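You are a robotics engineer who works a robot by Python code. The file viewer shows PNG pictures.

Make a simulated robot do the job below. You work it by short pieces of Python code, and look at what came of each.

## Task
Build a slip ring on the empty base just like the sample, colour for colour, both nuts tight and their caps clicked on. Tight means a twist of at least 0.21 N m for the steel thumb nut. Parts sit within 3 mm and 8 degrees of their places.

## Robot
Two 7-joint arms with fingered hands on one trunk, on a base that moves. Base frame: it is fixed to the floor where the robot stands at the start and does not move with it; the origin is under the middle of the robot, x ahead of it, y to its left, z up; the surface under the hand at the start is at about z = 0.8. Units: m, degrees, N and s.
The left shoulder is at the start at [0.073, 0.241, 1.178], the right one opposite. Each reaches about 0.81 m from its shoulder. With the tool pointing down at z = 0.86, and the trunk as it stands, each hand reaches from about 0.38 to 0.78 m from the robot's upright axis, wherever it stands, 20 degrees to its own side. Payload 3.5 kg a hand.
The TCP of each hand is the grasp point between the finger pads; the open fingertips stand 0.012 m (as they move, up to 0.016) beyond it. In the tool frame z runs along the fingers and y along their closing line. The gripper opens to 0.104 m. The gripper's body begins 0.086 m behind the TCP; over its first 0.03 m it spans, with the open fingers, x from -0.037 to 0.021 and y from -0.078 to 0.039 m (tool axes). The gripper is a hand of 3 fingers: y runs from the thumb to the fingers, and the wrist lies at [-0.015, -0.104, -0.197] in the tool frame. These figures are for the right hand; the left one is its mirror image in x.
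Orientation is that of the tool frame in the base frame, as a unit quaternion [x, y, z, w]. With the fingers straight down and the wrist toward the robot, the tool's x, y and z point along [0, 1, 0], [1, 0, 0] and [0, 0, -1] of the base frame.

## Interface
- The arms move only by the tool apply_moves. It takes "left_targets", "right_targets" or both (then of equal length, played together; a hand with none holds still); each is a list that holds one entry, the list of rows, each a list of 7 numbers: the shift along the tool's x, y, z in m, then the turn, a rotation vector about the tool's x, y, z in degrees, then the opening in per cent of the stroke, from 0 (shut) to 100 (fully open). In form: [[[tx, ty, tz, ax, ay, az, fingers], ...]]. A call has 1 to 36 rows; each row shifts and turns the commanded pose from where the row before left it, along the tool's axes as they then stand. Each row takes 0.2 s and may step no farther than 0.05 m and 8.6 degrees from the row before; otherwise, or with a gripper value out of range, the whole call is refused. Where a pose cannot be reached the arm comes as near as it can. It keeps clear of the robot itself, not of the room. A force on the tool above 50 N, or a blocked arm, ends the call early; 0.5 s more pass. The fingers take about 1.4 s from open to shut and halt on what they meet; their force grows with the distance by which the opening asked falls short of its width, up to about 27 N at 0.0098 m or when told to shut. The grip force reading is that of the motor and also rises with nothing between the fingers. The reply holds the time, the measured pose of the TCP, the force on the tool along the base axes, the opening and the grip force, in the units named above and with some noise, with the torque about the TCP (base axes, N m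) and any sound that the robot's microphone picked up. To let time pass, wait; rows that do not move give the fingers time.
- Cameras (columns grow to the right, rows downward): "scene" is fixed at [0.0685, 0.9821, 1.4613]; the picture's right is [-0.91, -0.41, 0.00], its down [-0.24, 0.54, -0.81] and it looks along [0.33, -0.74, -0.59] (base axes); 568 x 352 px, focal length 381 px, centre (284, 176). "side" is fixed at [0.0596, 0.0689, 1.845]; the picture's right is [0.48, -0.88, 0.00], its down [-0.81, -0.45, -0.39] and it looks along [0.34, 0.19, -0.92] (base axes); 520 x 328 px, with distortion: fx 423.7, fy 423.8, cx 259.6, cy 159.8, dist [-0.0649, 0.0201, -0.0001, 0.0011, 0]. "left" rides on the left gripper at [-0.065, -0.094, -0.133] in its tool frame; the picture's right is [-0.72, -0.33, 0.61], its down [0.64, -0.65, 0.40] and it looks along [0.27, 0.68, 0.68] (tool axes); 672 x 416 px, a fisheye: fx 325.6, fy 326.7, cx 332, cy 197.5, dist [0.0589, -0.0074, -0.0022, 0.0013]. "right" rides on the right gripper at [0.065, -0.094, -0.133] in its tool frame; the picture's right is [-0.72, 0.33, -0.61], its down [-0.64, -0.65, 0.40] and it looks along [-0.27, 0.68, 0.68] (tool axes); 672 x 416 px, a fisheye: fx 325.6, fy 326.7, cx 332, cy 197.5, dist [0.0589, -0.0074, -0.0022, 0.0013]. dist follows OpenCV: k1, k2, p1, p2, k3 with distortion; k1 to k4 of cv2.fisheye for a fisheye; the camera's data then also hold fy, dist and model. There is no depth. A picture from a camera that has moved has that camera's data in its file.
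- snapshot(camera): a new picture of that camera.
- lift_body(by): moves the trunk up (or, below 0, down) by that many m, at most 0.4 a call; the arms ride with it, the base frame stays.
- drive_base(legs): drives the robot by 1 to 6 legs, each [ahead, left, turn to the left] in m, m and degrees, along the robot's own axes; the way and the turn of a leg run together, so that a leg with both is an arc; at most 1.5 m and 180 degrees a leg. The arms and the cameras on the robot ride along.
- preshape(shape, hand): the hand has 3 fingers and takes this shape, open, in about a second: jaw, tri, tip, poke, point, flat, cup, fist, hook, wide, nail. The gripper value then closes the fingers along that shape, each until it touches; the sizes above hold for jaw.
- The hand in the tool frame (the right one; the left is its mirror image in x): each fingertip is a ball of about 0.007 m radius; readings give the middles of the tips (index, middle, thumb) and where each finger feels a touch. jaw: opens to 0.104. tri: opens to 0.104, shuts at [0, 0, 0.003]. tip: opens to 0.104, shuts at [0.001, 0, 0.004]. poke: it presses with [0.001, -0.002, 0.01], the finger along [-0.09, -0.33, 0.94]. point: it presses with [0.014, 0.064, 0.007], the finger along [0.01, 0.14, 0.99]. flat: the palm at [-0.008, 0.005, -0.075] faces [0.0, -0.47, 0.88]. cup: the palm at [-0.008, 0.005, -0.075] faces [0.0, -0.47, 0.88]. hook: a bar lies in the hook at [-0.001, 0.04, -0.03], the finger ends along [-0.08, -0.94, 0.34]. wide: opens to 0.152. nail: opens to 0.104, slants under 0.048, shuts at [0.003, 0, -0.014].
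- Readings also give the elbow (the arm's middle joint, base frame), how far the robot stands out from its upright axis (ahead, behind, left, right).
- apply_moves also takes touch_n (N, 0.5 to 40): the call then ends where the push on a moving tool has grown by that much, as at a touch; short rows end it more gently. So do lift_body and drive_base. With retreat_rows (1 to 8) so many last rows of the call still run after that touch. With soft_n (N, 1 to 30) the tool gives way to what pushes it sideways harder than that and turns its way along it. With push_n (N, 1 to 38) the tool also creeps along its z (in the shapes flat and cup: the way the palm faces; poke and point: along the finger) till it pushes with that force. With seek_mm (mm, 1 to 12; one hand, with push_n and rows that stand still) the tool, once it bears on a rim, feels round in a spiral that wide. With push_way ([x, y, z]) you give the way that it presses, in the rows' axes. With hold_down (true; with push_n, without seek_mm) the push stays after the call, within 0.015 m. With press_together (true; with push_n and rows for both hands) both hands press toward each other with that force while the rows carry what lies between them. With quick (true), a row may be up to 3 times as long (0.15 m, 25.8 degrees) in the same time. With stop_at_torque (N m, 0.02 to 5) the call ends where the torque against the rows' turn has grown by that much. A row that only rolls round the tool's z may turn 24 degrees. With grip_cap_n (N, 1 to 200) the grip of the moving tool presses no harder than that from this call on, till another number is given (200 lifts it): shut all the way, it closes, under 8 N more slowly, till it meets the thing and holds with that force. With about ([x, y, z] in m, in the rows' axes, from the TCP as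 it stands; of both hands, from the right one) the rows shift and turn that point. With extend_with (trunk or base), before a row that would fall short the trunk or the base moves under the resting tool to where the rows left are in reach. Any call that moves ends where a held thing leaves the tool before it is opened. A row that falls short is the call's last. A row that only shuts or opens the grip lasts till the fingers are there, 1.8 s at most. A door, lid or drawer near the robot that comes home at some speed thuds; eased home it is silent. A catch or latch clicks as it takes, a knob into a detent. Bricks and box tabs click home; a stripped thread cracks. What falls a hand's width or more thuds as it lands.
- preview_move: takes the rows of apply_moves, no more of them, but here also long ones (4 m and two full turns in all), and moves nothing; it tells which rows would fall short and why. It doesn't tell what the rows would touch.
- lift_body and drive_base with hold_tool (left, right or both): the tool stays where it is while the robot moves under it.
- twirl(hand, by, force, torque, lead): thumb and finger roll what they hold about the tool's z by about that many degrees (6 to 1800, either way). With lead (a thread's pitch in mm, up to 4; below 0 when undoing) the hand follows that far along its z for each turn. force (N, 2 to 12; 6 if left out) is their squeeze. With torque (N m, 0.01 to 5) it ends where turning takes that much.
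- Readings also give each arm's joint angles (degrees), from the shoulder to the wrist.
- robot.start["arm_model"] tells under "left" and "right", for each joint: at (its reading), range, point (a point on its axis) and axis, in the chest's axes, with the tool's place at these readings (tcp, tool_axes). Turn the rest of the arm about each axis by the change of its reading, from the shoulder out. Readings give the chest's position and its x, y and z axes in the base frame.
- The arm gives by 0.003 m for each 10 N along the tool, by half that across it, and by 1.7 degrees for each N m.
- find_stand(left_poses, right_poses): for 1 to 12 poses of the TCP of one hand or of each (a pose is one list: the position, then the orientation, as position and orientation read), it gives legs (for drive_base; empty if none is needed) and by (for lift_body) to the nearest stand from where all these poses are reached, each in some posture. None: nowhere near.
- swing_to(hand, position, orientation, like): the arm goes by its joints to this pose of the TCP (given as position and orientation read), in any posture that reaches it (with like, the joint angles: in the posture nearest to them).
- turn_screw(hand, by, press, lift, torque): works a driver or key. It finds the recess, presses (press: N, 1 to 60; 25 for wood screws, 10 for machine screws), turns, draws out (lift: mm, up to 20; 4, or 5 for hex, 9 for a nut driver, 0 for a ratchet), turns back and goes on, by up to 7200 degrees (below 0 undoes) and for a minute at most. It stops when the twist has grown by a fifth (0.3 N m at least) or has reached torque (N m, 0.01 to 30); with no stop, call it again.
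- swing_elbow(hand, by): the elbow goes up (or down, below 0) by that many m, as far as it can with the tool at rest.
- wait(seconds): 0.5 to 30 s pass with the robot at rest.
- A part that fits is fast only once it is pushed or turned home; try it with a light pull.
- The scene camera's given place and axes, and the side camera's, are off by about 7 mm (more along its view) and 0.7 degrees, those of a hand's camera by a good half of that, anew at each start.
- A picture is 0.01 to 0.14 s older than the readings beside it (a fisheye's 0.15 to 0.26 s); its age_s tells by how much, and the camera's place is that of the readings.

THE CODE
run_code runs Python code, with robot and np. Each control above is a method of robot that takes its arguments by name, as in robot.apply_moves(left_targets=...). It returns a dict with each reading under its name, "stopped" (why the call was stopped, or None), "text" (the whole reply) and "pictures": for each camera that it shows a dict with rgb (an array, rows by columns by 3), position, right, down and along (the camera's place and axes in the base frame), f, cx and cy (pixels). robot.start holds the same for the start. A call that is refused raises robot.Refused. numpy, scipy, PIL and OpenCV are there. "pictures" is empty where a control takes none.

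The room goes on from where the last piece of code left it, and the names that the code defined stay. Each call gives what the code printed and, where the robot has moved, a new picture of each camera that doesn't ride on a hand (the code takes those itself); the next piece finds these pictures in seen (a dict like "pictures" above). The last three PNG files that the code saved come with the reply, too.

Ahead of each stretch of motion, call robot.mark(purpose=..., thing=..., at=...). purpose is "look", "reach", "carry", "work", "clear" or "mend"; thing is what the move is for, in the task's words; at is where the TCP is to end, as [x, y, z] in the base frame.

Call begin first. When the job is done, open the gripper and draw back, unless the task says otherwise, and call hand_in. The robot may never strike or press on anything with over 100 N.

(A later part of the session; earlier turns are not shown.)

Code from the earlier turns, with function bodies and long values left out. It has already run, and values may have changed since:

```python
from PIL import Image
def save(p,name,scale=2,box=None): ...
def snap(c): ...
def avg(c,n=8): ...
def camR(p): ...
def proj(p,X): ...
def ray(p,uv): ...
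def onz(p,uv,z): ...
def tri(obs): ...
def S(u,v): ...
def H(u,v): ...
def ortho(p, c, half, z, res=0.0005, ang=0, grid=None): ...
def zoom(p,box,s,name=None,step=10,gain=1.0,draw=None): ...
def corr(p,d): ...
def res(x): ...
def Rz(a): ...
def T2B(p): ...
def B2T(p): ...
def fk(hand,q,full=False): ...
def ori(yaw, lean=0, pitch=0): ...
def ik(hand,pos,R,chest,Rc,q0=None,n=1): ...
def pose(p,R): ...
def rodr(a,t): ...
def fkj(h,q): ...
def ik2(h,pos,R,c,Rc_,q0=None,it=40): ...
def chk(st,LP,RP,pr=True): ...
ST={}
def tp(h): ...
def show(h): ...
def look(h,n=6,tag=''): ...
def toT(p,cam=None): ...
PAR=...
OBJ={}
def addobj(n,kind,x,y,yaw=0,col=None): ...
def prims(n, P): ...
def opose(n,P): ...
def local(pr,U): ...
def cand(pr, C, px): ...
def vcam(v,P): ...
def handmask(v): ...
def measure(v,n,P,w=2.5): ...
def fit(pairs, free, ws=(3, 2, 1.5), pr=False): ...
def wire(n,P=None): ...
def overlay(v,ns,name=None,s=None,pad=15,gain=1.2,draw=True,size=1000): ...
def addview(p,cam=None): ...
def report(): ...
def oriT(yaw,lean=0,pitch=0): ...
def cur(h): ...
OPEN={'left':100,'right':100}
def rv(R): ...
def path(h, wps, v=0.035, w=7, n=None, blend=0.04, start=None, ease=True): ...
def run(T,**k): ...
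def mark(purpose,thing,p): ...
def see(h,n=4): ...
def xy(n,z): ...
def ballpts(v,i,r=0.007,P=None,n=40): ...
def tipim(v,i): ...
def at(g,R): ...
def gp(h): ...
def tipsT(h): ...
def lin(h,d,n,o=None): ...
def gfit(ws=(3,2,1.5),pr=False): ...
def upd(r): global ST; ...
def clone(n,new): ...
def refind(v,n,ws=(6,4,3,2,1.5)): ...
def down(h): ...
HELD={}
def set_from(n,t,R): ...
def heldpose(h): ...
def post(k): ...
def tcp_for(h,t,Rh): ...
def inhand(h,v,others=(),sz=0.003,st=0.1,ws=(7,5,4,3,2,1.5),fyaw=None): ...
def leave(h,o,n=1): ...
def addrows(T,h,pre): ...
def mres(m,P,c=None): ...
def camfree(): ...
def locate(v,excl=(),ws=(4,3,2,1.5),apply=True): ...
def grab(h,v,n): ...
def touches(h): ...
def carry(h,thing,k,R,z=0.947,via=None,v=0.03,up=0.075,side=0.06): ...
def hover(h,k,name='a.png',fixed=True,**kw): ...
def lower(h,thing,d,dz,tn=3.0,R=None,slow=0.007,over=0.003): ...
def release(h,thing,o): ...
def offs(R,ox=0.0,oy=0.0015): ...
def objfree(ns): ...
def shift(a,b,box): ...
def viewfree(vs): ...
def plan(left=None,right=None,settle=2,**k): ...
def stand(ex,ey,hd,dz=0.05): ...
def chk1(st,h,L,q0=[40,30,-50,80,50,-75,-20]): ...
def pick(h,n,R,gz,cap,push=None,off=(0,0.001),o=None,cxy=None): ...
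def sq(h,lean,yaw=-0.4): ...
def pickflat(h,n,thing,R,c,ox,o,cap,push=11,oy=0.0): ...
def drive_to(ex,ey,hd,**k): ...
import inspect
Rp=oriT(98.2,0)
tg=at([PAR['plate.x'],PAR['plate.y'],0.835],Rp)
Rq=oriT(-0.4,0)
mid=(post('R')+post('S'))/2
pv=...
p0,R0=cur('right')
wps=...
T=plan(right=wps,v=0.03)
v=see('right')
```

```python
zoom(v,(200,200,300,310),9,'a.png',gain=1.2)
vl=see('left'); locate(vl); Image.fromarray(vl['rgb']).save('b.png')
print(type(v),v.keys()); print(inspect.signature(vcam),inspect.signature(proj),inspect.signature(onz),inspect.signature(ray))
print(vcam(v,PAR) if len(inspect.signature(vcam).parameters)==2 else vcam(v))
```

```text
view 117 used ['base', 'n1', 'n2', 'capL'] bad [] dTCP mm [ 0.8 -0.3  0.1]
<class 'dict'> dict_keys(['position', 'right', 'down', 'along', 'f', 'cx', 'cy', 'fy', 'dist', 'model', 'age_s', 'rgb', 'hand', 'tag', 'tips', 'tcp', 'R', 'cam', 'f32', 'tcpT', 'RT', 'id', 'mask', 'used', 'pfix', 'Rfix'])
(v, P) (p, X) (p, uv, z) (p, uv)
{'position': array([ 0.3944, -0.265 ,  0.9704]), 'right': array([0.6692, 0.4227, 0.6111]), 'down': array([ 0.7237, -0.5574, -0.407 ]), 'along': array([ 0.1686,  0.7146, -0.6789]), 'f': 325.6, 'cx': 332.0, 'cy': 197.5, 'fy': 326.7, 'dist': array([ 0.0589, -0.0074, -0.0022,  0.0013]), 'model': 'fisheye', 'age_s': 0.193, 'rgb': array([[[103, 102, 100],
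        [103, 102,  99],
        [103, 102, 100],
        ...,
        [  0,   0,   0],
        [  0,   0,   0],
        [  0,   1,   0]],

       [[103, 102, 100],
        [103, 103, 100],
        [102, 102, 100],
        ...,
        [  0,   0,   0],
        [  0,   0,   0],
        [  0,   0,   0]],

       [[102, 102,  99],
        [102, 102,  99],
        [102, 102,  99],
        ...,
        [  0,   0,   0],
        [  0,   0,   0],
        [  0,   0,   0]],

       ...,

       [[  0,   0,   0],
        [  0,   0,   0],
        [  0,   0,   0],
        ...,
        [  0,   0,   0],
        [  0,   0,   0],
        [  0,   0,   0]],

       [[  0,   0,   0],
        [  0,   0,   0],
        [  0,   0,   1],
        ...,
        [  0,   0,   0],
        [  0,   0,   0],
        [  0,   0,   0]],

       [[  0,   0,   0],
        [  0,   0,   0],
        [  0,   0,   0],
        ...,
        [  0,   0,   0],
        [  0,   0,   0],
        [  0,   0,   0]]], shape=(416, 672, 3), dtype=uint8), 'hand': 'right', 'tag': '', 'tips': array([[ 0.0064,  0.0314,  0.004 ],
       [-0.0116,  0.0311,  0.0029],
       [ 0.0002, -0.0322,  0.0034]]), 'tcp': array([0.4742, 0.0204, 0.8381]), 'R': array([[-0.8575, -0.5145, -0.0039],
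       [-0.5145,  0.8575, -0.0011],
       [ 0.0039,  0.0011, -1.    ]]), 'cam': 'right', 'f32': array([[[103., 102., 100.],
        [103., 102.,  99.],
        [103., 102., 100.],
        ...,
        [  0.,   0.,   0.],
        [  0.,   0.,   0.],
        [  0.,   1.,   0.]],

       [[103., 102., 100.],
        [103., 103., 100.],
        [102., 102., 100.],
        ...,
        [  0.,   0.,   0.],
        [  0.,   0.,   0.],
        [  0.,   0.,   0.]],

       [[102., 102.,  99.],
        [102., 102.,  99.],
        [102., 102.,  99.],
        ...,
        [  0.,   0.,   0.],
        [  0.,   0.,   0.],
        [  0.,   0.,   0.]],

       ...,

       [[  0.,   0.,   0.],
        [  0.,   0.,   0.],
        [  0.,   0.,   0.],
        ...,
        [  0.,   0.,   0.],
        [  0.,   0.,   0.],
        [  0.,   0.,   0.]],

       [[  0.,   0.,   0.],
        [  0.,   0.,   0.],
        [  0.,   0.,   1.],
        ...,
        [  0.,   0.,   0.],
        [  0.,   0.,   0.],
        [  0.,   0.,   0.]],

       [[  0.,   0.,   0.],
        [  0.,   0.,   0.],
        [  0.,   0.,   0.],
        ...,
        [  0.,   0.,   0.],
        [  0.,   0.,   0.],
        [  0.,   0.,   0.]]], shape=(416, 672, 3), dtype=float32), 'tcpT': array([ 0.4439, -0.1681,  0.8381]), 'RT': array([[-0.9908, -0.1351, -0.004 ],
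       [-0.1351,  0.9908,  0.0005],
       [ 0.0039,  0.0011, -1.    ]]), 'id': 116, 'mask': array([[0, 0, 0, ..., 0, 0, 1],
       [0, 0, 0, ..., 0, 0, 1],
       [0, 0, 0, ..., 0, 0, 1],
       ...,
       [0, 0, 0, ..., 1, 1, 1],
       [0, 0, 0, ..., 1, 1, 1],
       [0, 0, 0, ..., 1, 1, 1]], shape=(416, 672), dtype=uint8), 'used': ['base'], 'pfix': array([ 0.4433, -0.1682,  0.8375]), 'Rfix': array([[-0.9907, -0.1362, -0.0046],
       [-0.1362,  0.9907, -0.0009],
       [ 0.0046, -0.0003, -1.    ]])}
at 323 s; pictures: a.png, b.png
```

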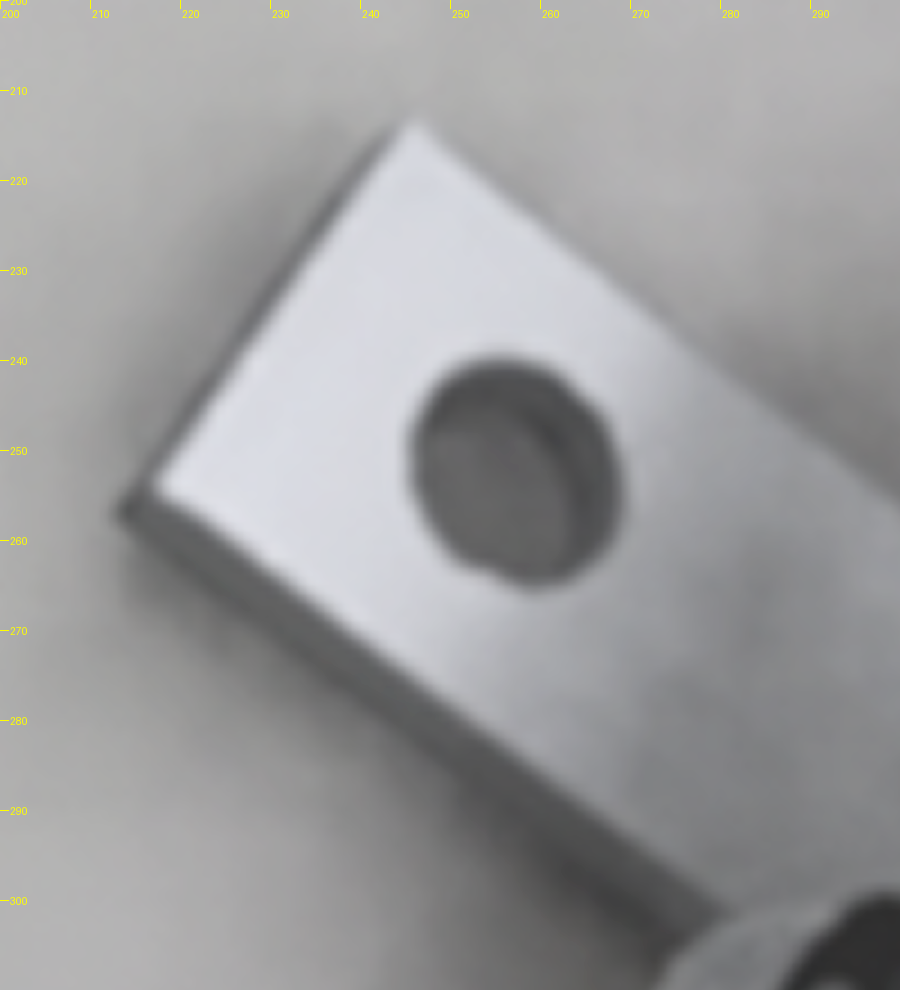

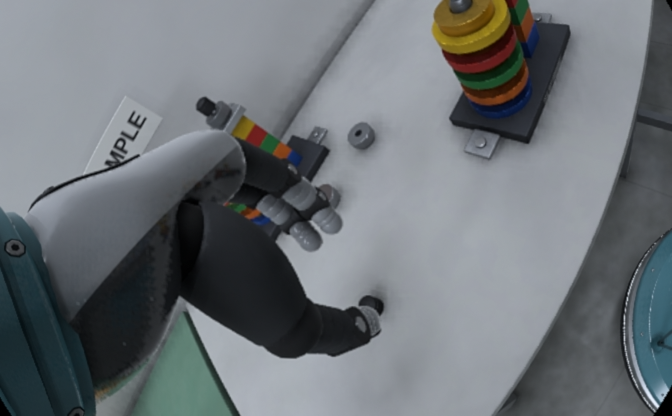

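```python
cm=vcam(v,PAR)
def thick(top,bot):
    B=onz(cm,np.array(bot,float),0.8005)
    zs=np.arange(0.801,0.812,0.0001); e=[np.linalg.norm(proj(cm,np.r_[np.ravel(B)[:2],z])-top) for z in zs]
    return zs[np.argmin(e)]-0.8005,min(e)
print(thick(np.array([217.0,254.2]),[212.5,257.0]))
# side face width: points on top and bottom edge
for hh in (0.005,0.006,0.007):
    a=np.ravel(onz(cm,np.array([250,280.]),0.8005+hh)); b=np.ravel(onz(cm,np.array([247,284.3]),0.8005))
    n_=np.array([np.cos(np.radians(98.5)),np.sin(np.radians(98.5))]); print(hh,(a-b)[:2]@n_)
z=0.8065
P_=[np.ravel(onz(cm,np.array(q,float),z)) for q in [(246,212.5),(217,254.2),(256,239.5),(259.5,265.5),(245.3,251),(269.3,255)]]
print(np.array(P_)); print('width',np.linalg.norm(P_[0]-P_[1]),'hole',np.linalg.norm(P_[2]-P_[3]),np.linalg.norm(P_[4]-P_[5]))
PAR['plH']=0.006
clone('plate','tmp'); fr=objfree(['tmp']); fr.update({'plW':(0.016,0.002),'plr':(0.0075,0.002),'plL':(0.0457,0.002),'plH':(0.006,0.002)})
M,sd=fit([(v,'tmp')],fr,(5,4,3,2,1.5)); print({k:(round(PAR[k],4),round(float(s),4)) for k,s in sd.items()}); overlay(v,['tmp'],'a.png',pad=20)
```

```text
(np.float64(0.006899999999999351), np.float64(0.7136351459923368))
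0.005 0.0010250404201981496
0.006 0.0005739529255357718
0.007 0.0001228654308734214
[[ 0.3986 -0.1558  0.8065]
 [ 0.4032 -0.1883  0.8065]
 [ 0.4138 -0.164   0.8065]
 [ 0.4252 -0.1747  0.8065]
 [ 0.4136 -0.1745  0.8065]
 [ 0.4258 -0.165   0.8065]]
width 0.032846145371670694 hole 0.015603801014720383 0.01541694676304474
{'tmp.x': (0.4465, 0.0003), 'tmp.y': (-0.1647, 0.0004), 'tmp.yaw': (1.717, 0.0058), 'plW': (0.0146, 0.0004), 'plr': (0.0081, 0.0003), 'plL': (0.0457, 0.0004), 'plH': (0.0062, 0.001)}
at 323 s; pictures: a.png
```

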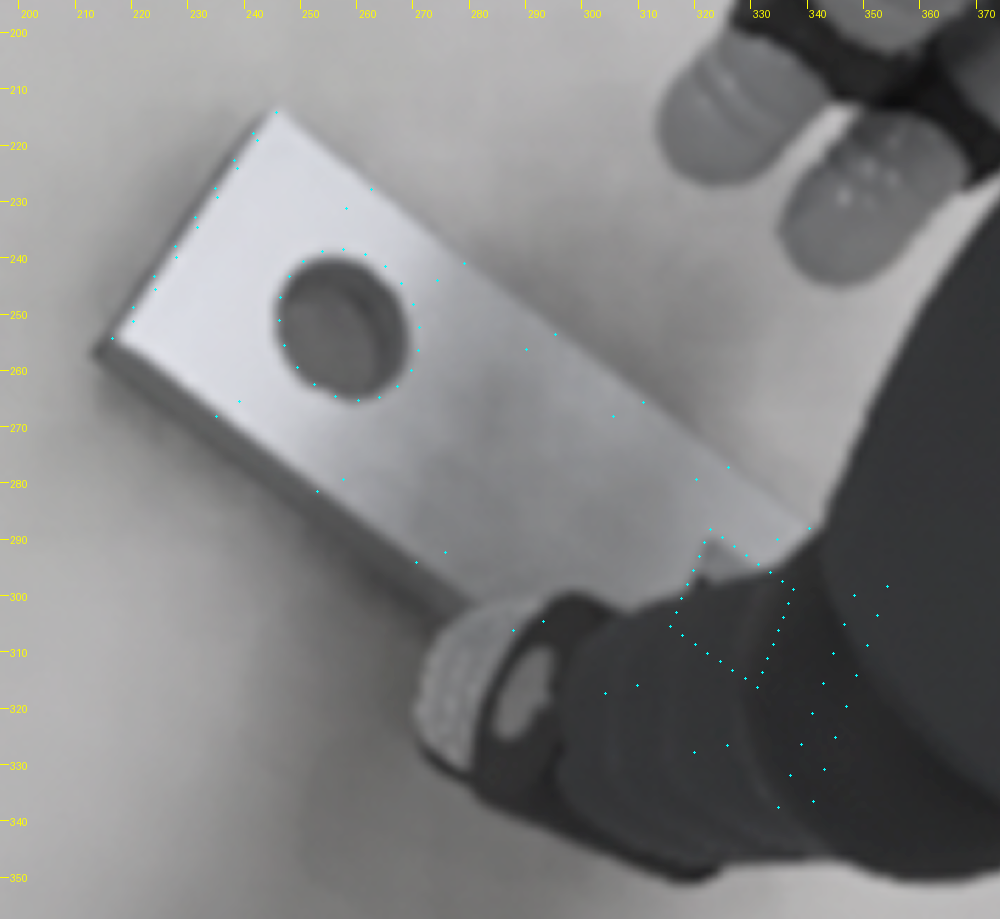

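```python
PAR.update(plW=0.0161,plr=0.0077,plH=0.0063,plL=0.0457)
PAR['plate.x'],PAR['plate.y']=0.4468,-0.1672; PAR['plate.yaw']=np.radians(98.4)
c,yw=refind(v,'plate',ws=(2,1.5,1.5)); overlay(v,['tmp'],'b.png',pad=20)
Rp=oriT(yw,0); tg=np.r_[c+offs(Rp,-0.002,0.0),0.8225]
mark('reach','bridge plate',tg)
upd(robot.preshape(shape='nail',hand='right')); OPEN['right']=100; print(ST['right_fingertips'])
T=plan(right=[(tg+[0,0,0.004],Rp,42),(tg,Rp,42)],n=6,settle=3); run(T); touches('right'); print(tipsT('right'))
v=see('right'); locate(v,['plate']); c2,yw2=refind(v,'tmp' if False else 'plate',ws=(3,2,1.5)); overlay(v,['tmp'],'a.png',pad=40)
```

```text
plate seen at [ 0.4468 -0.1663] shift mm [-0.   0.9] yaw 98.5 n 53 res 0.25
[[-0.0003, 0.0579, 0.0014], [-0.0098, -0.0044, -0.0415], [-0.0002, -0.0588, 0.0002]]
right T [ 0.449  -0.1639  0.8242] F [1.1555 0.1575 0.2   ] M [-0.0039 -0.0092 -0.01  ] open 0.0435 grip 0.1 q [  90.   79. -124.  106.  125.  -38.  -88.] stopped None
["right joints allow a turn about the tool's z of: [20.0, -170.0]"]
touch None tips [[0.0005, 0.0282, -0.0135], [-0.0092, -0.0041, -0.0459], [0.0007, -0.0303, -0.0148]]
[[ 0.4442 -0.1361  0.8377]
 [ 0.4585 -0.1666  0.8702]
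 [ 0.4528 -0.194   0.839 ]]
view 118 used [] bad ['base'] dTCP mm [0. 0. 0.]
plate seen at [ 0.447  -0.1651] shift mm [0.2 2.1] yaw 98.9 n 44 res 0.77
at 326 s; pictures: scene, side, b.png, a.png
```

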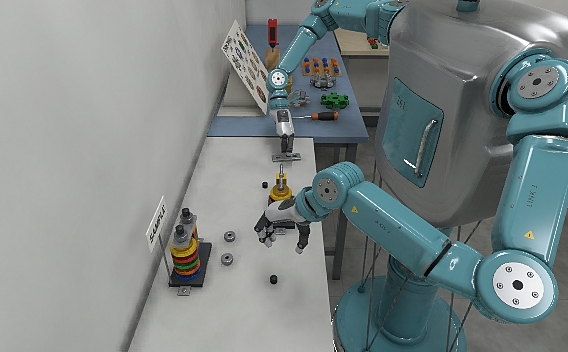

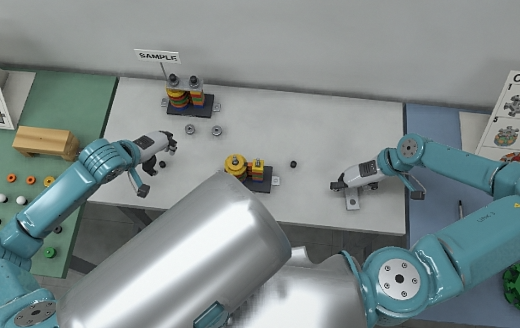

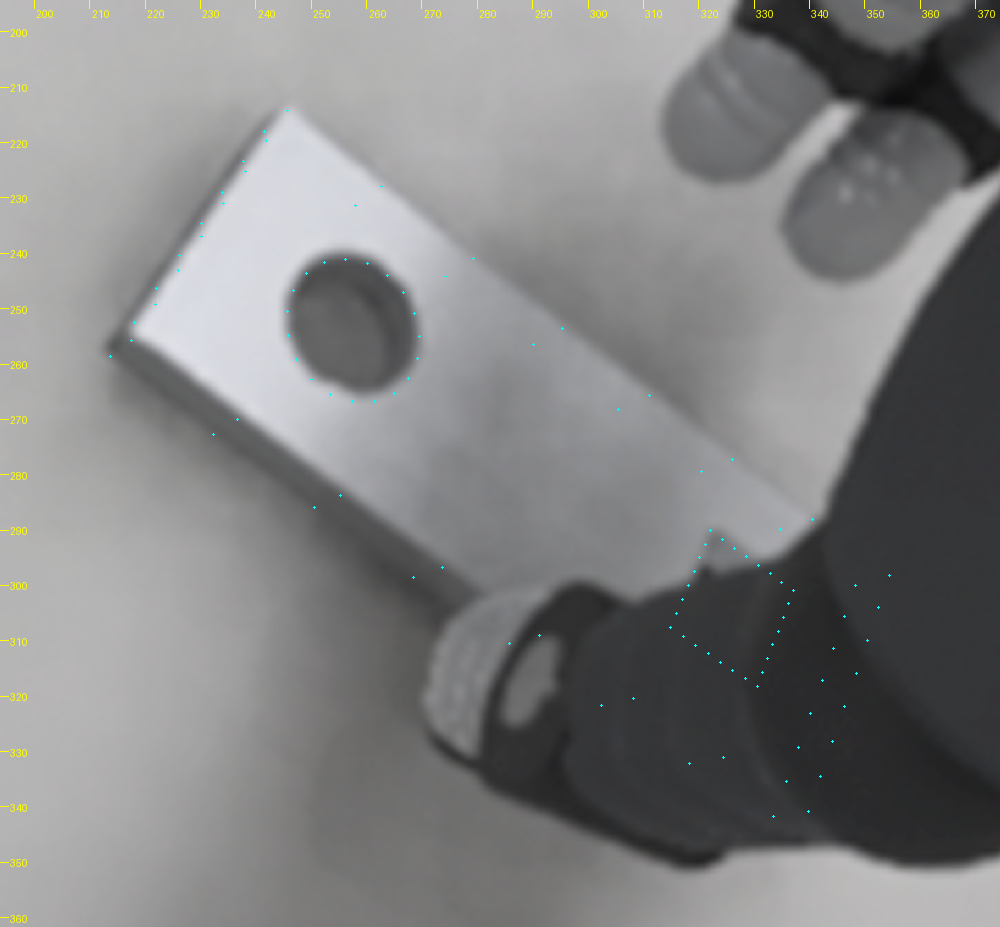

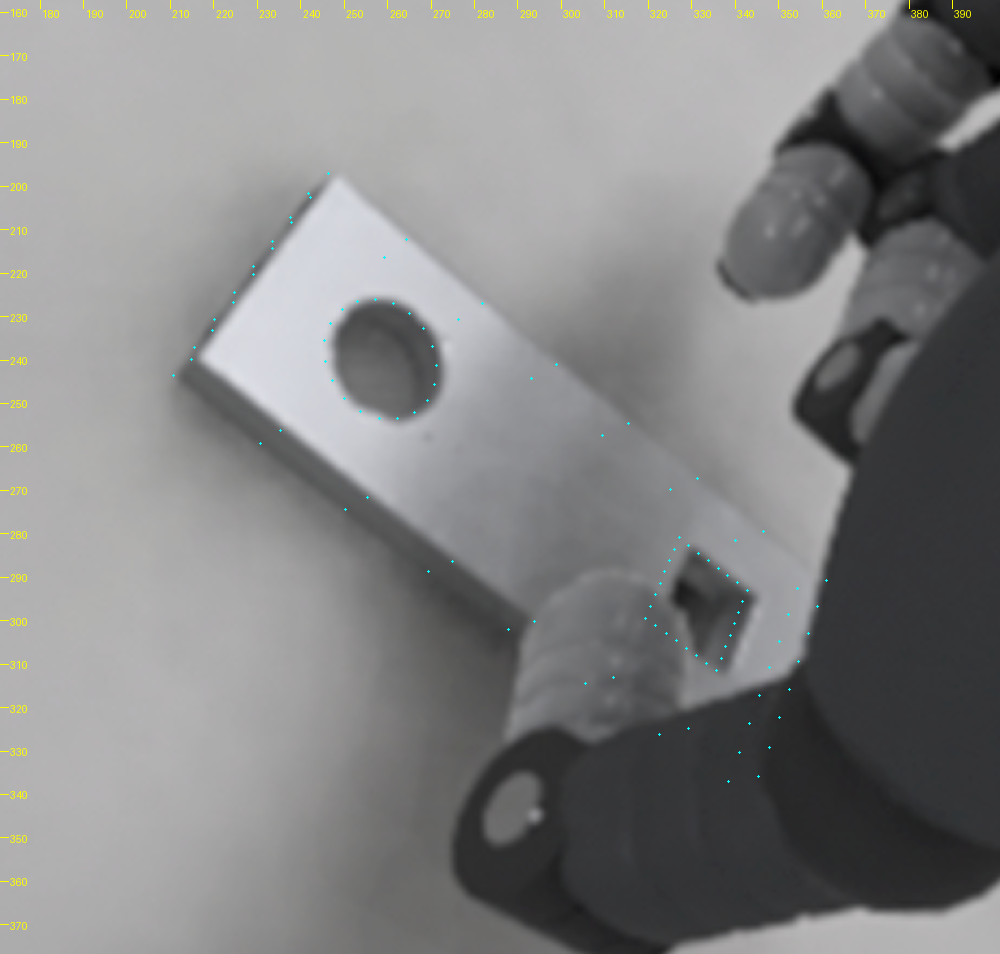

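```python
p0,R0=cur('right'); tg=np.array([0.4491,-0.1642,0.7975]); mark('reach','bridge plate',tg+[0,0,-0.004])
rows=path('right',[(tg,Rp,42)],v=0.007)[0]; run({'right_targets':[rows]}); print(tipsT('right'))
run({'right_targets':[[[0]*6+[42]]*4+[[0]*7]*6]},push_n=3,push_way=down('right'),grip_cap_n=6); touches('right'); print(tipsT('right'))
v=see('right'); locate(v,['plate']); c2,yw2=refind(v,'plate',ws=(4,3,2,1.5)); overlay(v,['tmp'],'a.png',pad=40)
```

```text
right T [ 0.4468 -0.1623  0.7969] F [-0.1576 -0.3677  0.    ] M [0.   0.   0.01] open 0.0438 grip 0.0 q [  85.   76. -124.  102.  129.  -34.  -93.] stopped None
["right joints allow a turn about the tool's z of: [20.0, -180.0]"]
[[ 0.442  -0.1335  0.8109]
 [ 0.4568 -0.165   0.8427]
 [ 0.4506 -0.1924  0.8117]]
right T [ 0.4478 -0.164   0.7936] F [-0.1707  0.6171  3.7   ] M [0.021  0.0236 0.02  ] open 0.0269 grip 5.8 q [  84.   75. -123.  101.  130.  -34.  -94.] stopped None
["right joints allow a turn about the tool's z of: [20.0, -180.0]"]
touch [[0.0019, 0.0158, -0.0109], None, [0.0014, -0.0173, -0.012]] tips [[0.0017, 0.0198, -0.0142], [-0.0086, -0.0032, -0.0577], [0.0017, -0.0235, -0.0149]]
[[ 0.4433 -0.1446  0.8078]
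 [ 0.4571 -0.1658  0.8512]
 [ 0.4497 -0.1875  0.8085]]
view 119 used [] bad ['base'] dTCP mm [0. 0. 0.]
plate seen at [ 0.4473 -0.166 ] shift mm [0.5 1.2] yaw 98.1 n 47 res 0.25
at 331 s; pictures: scene, side, a.png
```

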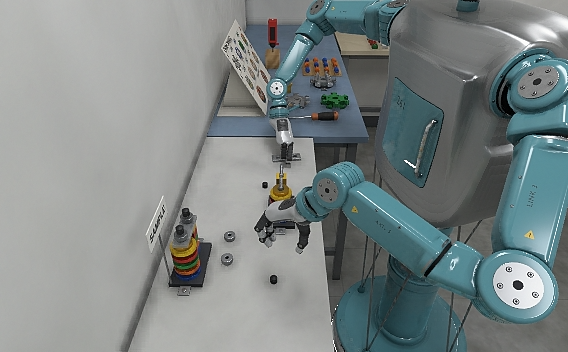

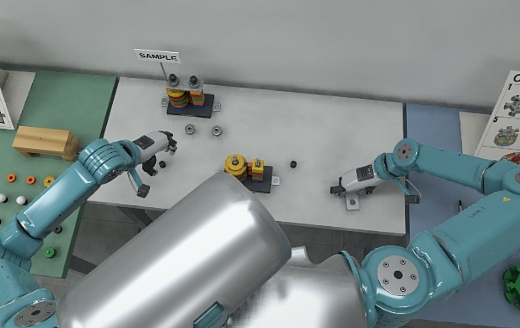

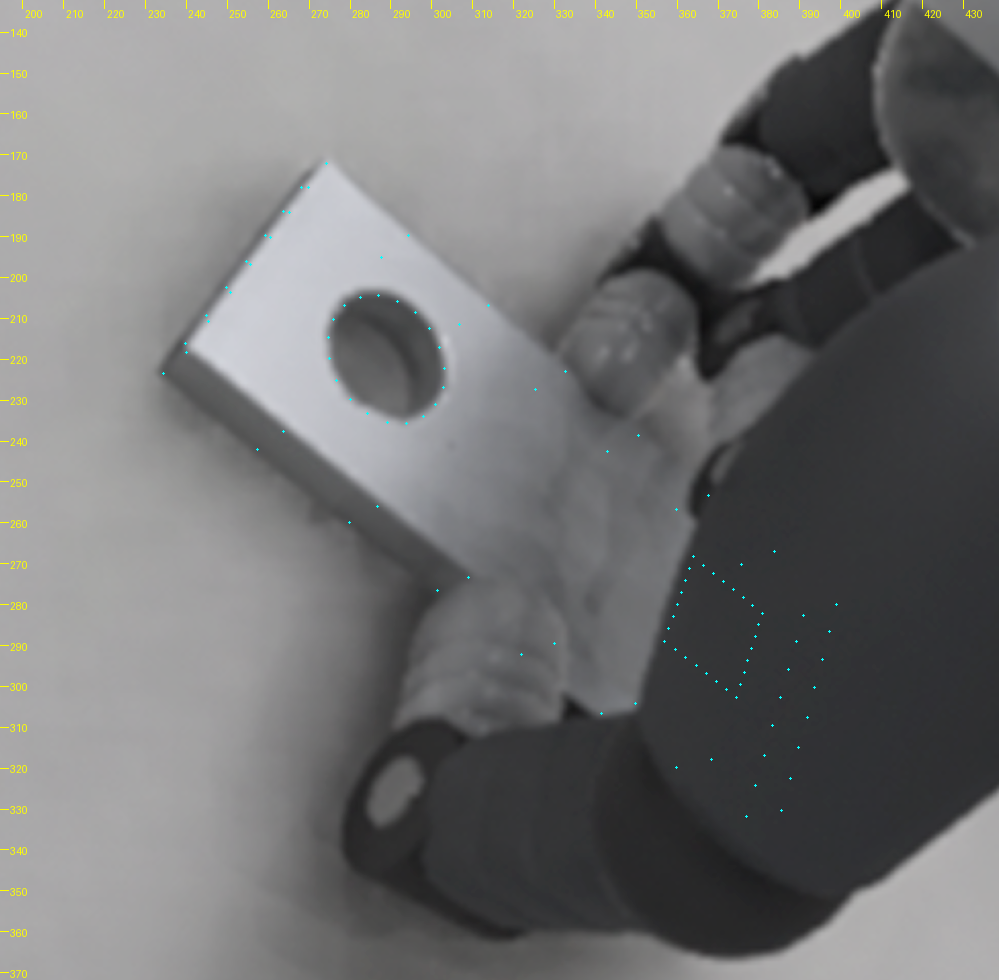

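```python
PAR['plate.x'],PAR['plate.y']=c2; PAR['plate.yaw']=np.radians(yw2); grab('right',v,'plate'); print(OBJ['hright'],HELD['right'])
mark('carry','bridge plate',cur('right')[0]+[0,0,0.024]); z=[0]*7
run({'right_targets':[lin('right',[0,0,0.004],1,0)+lin('right',[0,0,0.021],3,0)+[z,z,z]]}); touches('right')
v=see('right'); locate(v,['plate']); t,Rr=inhand('right',v); overlay(v,['hright'],'a.png',pad=40); print(HELD['right'])
```

```text
plate seen at [ 0.4473 -0.166 ] shift mm [-0.  0.] yaw 98.1 n 47 res 0.26
in hand [ 0.0009 -0.0019 -0.007 ]
{'kind': 'plate', 'col': None} (array([ 0.0009, -0.0019, -0.007 ]), array([[-0.0046,  1.    ,  0.0063],
       [ 1.    ,  0.0046, -0.0003],
       [-0.0003,  0.0063, -1.    ]]))
right T [ 0.4477 -0.1622  0.8175] F [ 0.4202 -0.2889 -0.8   ] M [ 0.0223  0.0013 -0.01  ] open 0.0266 grip 5.3 q [  87.   78. -123.  105.  126.  -37.  -89.] stopped None
["right joints allow a turn about the tool's z of: [20.0, -170.0]"]
touch [[0.0022, 0.0155, -0.0116], None, [0.0001, -0.018, -0.0139]] tips [[0.0024, 0.0202, -0.0129], [-0.0086, -0.0032, -0.0577], [0.0017, -0.0235, -0.0149]]
view 120 used [] bad ['base'] dTCP mm [ 0.  0. -0.]
held [ 0.4467 -0.1627  0.8231] tilt/yaw [-1.  -1.  97.6] sd [0.1, 1.3, 1.7, 19.8, 22.5, 11.1] [(46, 0.2)]
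(array([ 0.0011, -0.0003, -0.0056]), array([[-0.014 ,  0.9997,  0.0214],
       [ 0.9997,  0.0136,  0.0191],
       [ 0.0188,  0.0217, -0.9996]]))
at 333 s; pictures: scene, side, a.png
```

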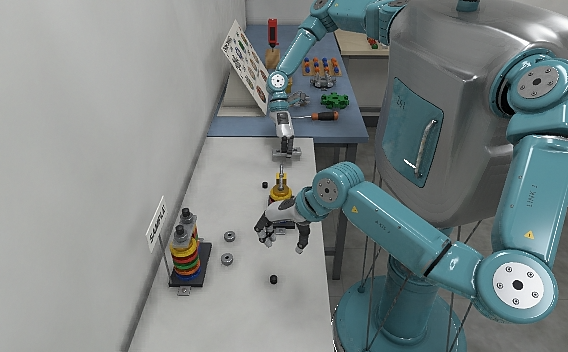

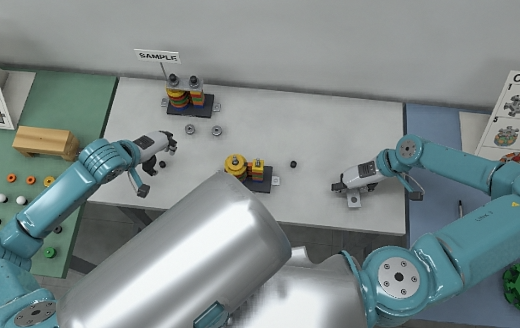

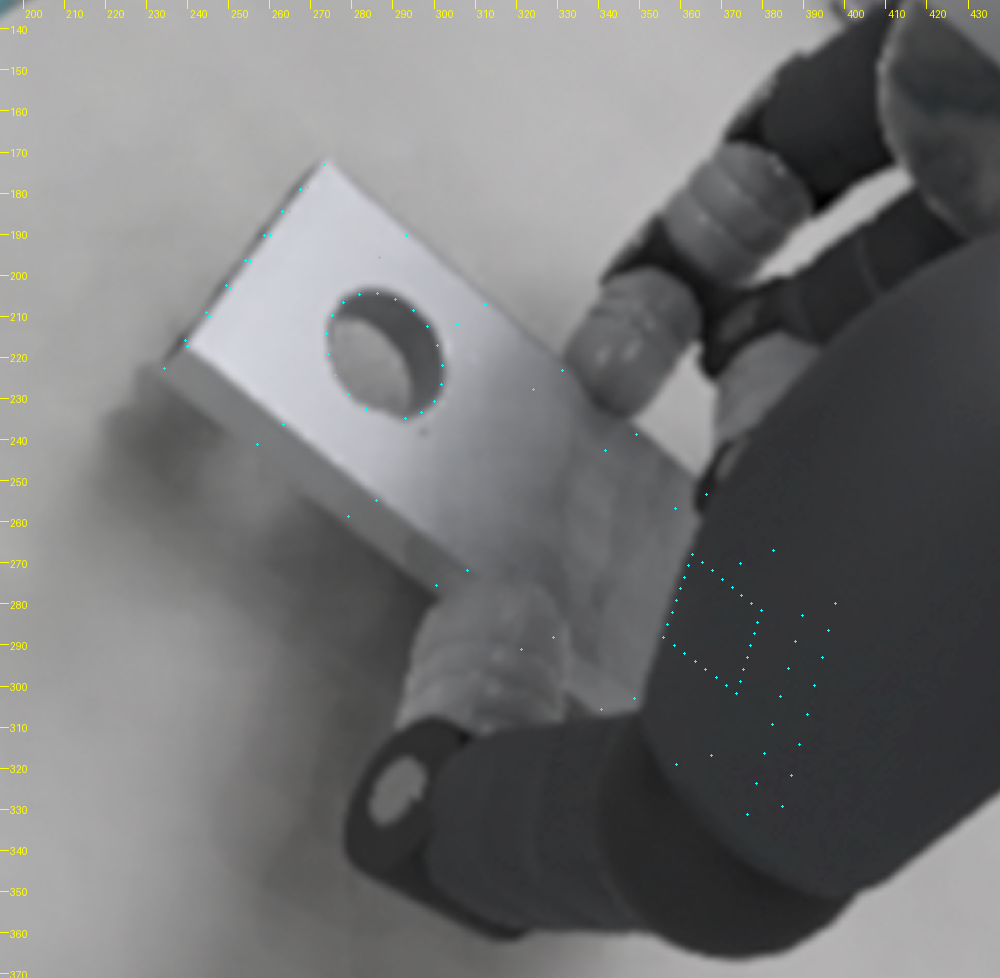

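```python
HELD['right']=(np.array([0.0009,-0.0016,-0.0068]),Rz(0)@np.array([[-0.006,1,0],[1,0.006,0],[0,0,-1.]])/np.sqrt([1.000036,1.000036,1]))
R=sq('right',0); p0,R0=cur('right'); tgt=tcp_for('right',[*mid,0.947],R); print(tgt)
wps=[(p0+[0.005,0.005,0.03],None,0),(np.array([0.49,-0.07,0.92]),oriT(68,0),0),(tgt+[0.015,-0.05,0.018],oriT(18,0),0),(tgt+[0,-0.005,0.008],R,0),(tgt,R,0)]
T=plan(right=wps,v=0.025,w=6); print(len(T['right_targets'][0])); pv=robot.preview_move(**T); print(pv['text'])
if 'every row is in reach' in pv['text']:
    mark('carry','bridge plate',tgt); run(T); touches('right')
    v=see('right'); v['skip']={'base':(1,2,3,4)}; locate(v); t,Rr=inhand('right',v,sz=0.001,st=0.05); print('mid-part',((mid-t[:2])*1000).round(1)); overlay(v,['hright','base'],'a.png',pad=20); print(HELD['right'])
```

```text
[0.4601 0.1027 0.9402]
22
every row is in reach
right fingertips at the last pose, as now bent (base frame): [[0.4, 0.285, 0.953], [0.384, 0.265, 0.998], [0.361, 0.268, 0.955]]
right T [0.46   0.1018 0.9396] F [0.2364 0.5515 0.1   ] M [ 0.0144 -0.0171 -0.01  ] open 0.0261 grip 6.2 q [  89.   25. -102.  127.   43. -100.  118.] stopped None
["right joints allow a turn about the tool's z of: [60.0, -80.0]"]
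touch [[0.0007, 0.0153, -0.0119], None, [0.0007, -0.0169, -0.0127]] tips [[0.0024, 0.0202, -0.0129], [-0.0086, -0.0032, -0.0577], [0.0011, -0.0224, -0.0141]]
view 121 used ['base', 'n1', 'n2', 'capL'] bad [] dTCP mm [-0.4 -0.6  1.1]
held [0.4573 0.1023 0.9476] tilt/yaw [-0.6  1.3  0.5] sd [0.8, 0.2, 0.9, 19.1, 18.5, 10.7] [(47, 0.22)]
mid-part [1.2 1.3]
(array([ 0.001 , -0.0024, -0.0069]), array([[ 0.0089,  0.9999,  0.0081],
       [ 0.9997, -0.0091,  0.0247],
       [ 0.0247,  0.0079, -0.9997]]))
at 337 s; pictures: scene, side, a.png
```

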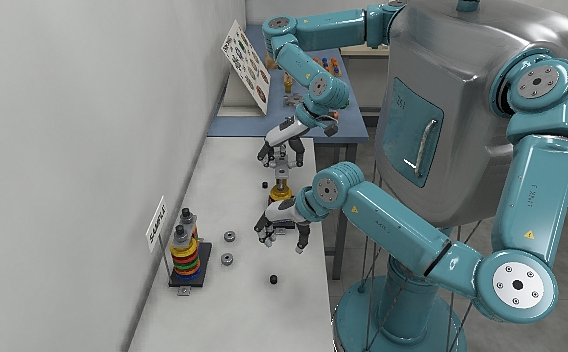

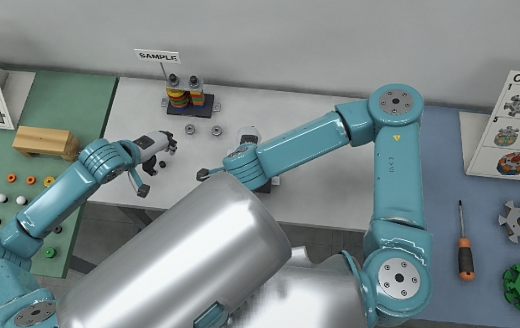

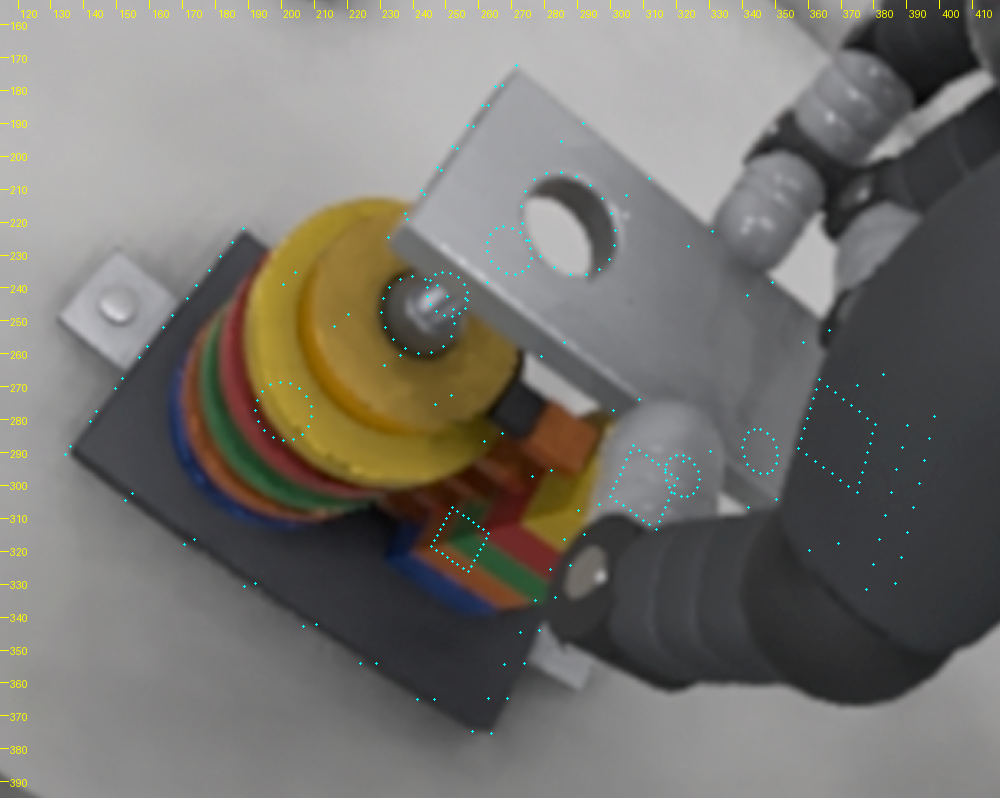

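```python
p0,R0=cur('right'); R=Rz(-0.6)@R0
lower('right','bridge plate',np.array([0.0009,0.0012]),t[2]-0.9115,tn=3.5,R=R,slow=0.003,over=0.0)
v=see('right'); locate(v); t,Rr=inhand('right',v,sz=0.001,st=0.05); print('mid-part',((mid-t[:2])*1000).round(1)); overlay(v,['hright','base'],'a.png',pad=20); print(HELD['right'])
zoom(v,(230,150,370,300),7,'b.png',gain=1.2)
vl=see('left'); zoom(vl,(410,0,600,170),5,'c.png',gain=1.3)
```

```text
right T [0.461  0.1034 0.9041] F [ 0.302  0.197 -0.7  ] M [-0.0144  0.0171  0.    ] open 0.0261 grip 5.8 q [  86.   24. -106.  124.   38.  -98.  119.] stopped None
["right joints allow a turn about the tool's z of: [60.0, -90.0]"]
touch [[0.0008, 0.0153, -0.0122], None, [0.0024, -0.0173, -0.0127]] tips [[0.0024, 0.0202, -0.0129], [-0.0086, -0.0032, -0.0577], [0.0011, -0.0224, -0.0141]]
part at [0.4587 0.1045 0.911 ]
view 122 used ['base', 'n1', 'n2', 'capL'] bad [] dTCP mm [-0.8 -0.7  0.1]
held [0.459  0.1036 0.9113] tilt/yaw [-0.5  0.7  0.3] sd [0.8, 0.2, 0.9, 18.7, 17.9, 10.3] [(41, 0.23)]
mid-part [-0.5  0. ]
(array([ 0.0009, -0.0012, -0.0072]), array([[ 0.0158,  0.9998,  0.0093],
       [ 0.9998, -0.0159,  0.015 ],
       [ 0.0151,  0.009 , -0.9998]]))
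at 340 s; pictures: scene, side, a.png, b.png, c.png
```

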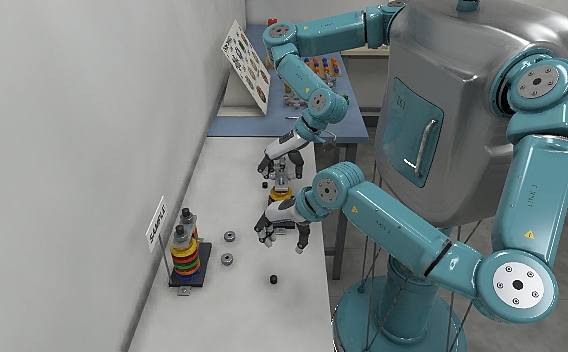

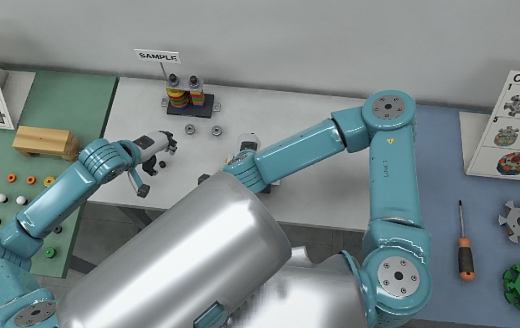

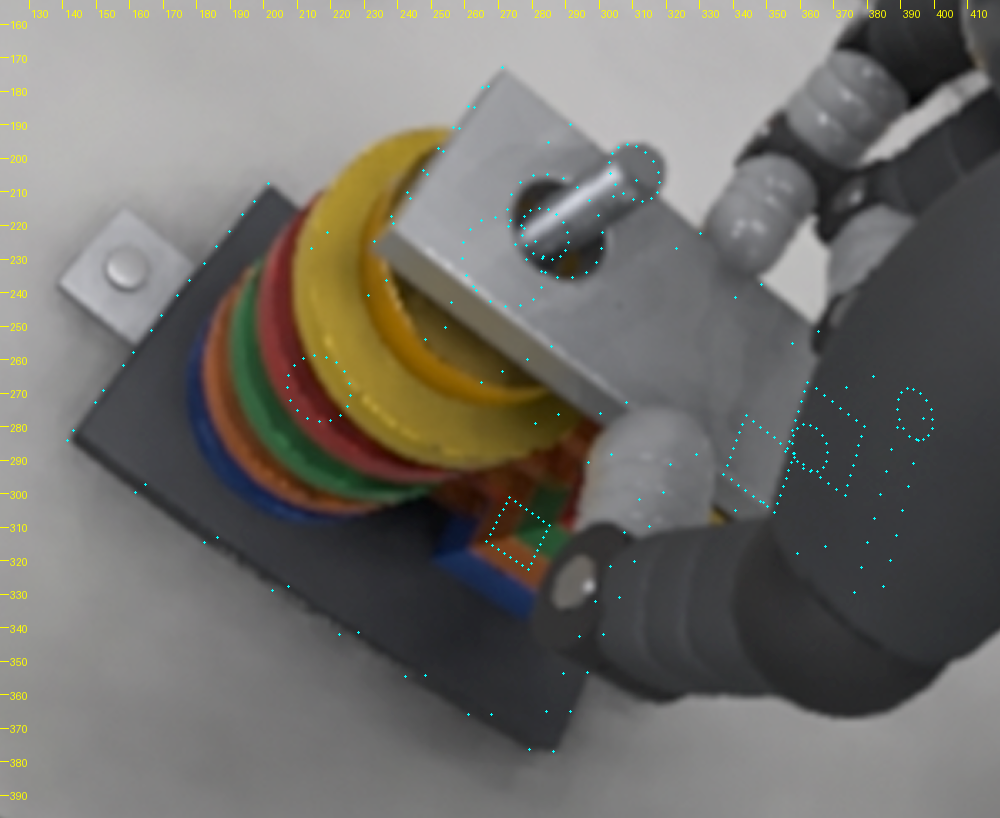

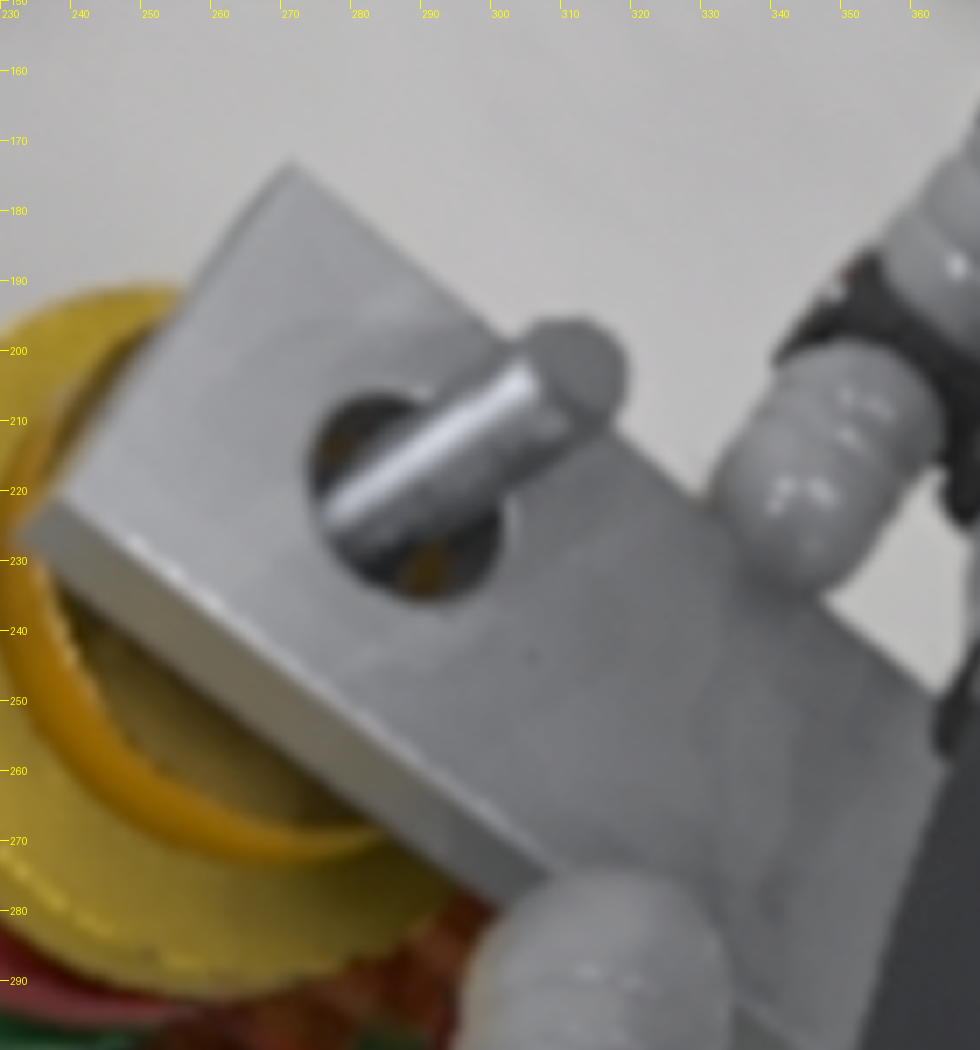

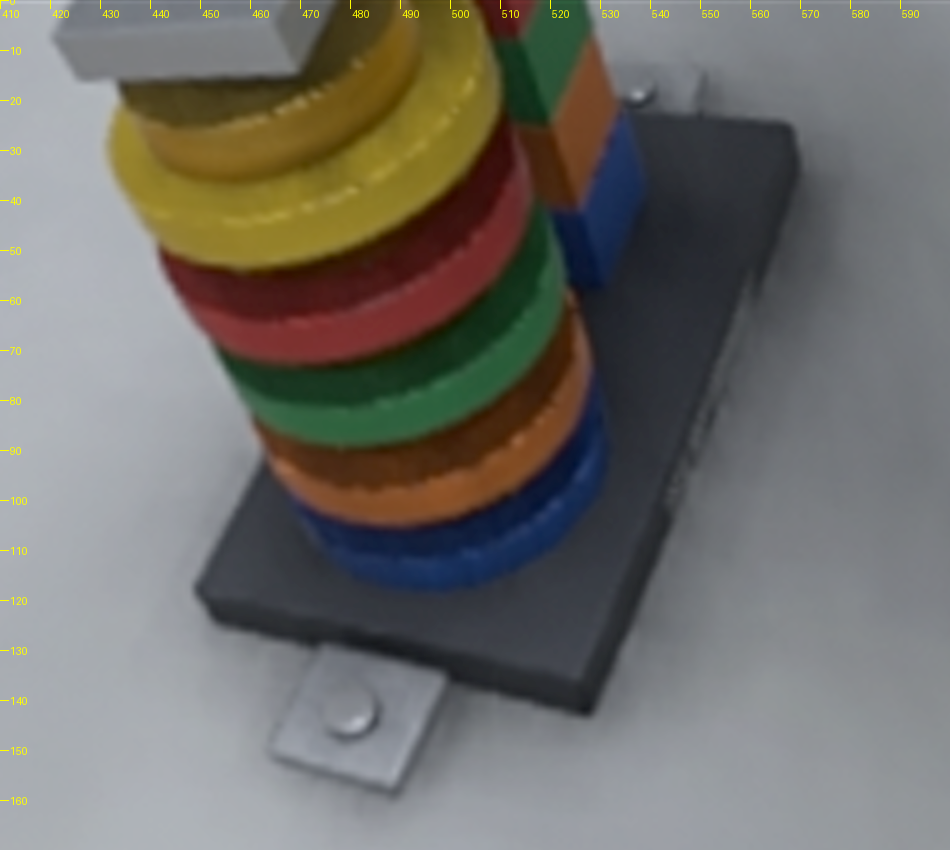

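```python
p0,R0=cur('right')
lower('right','bridge plate',np.array([-0.0003,0.0]),t[2]-0.902,tn=3.0,R=Rz(-0.4)@R0,slow=0.004,over=0.003)
v=see('right'); locate(v); t,Rr=inhand('right',v,sz=0.002,st=0.05); print('mid-part',((mid-t[:2])*1000).round(1)); overlay(v,['hright','base'],'a.png',pad=20); print(HELD['right'])
vl=see('left'); zoom(vl,(410,0,530,80),8,'c.png',gain=1.3)
```

```text
right T [0.4616 0.1032 0.8957] F [0.3152 0.7353 0.3   ] M [ 0.0328 -0.0249  0.02  ] open 0.0261 grip 6.0 q [  84.   24. -106.  123.   37.  -97.  120.] stopped stopped in row 6 (right hand): the force on the tool changed by as much as was asked; the commanded pose now lies on the row's line, as far along as the tool got
["right joints allow a turn about the tool's z of: [60.0, -90.0]", "stopped in row 6 (right hand): the force on the tool changed by as much as was asked; the commanded pose now lies on the row's line, as far along as the tool got"]
touch [[0.0006, 0.0141, -0.0117], None, [0.0015, -0.0165, -0.0125]] tips [[0.0024, 0.0202, -0.0129], [-0.0086, -0.0032, -0.0577], [0.0011, -0.0224, -0.0141]]
part at [0.4604 0.1041 0.9029]
view 124 used ['base', 'n1', 'n2', 'capL'] bad [] dTCP mm [-0.   0.1  0.1]
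held [0.4604 0.1034 0.902 ] tilt/yaw [-0.5  4.8 -1.2] sd [1.4, 0.3, 1.7, 20.2, 19.7, 11.2] [(36, 0.23)]
mid-part [-1.9  0.2]
(array([ 0.0001, -0.0011, -0.0062]), array([[-0.0029,  1.    ,  0.0082],
       [ 0.9966,  0.0022,  0.083 ],
       [ 0.0829,  0.0084, -0.9965]]))
at 341 s; pictures: scene, side, a.png, c.png
```

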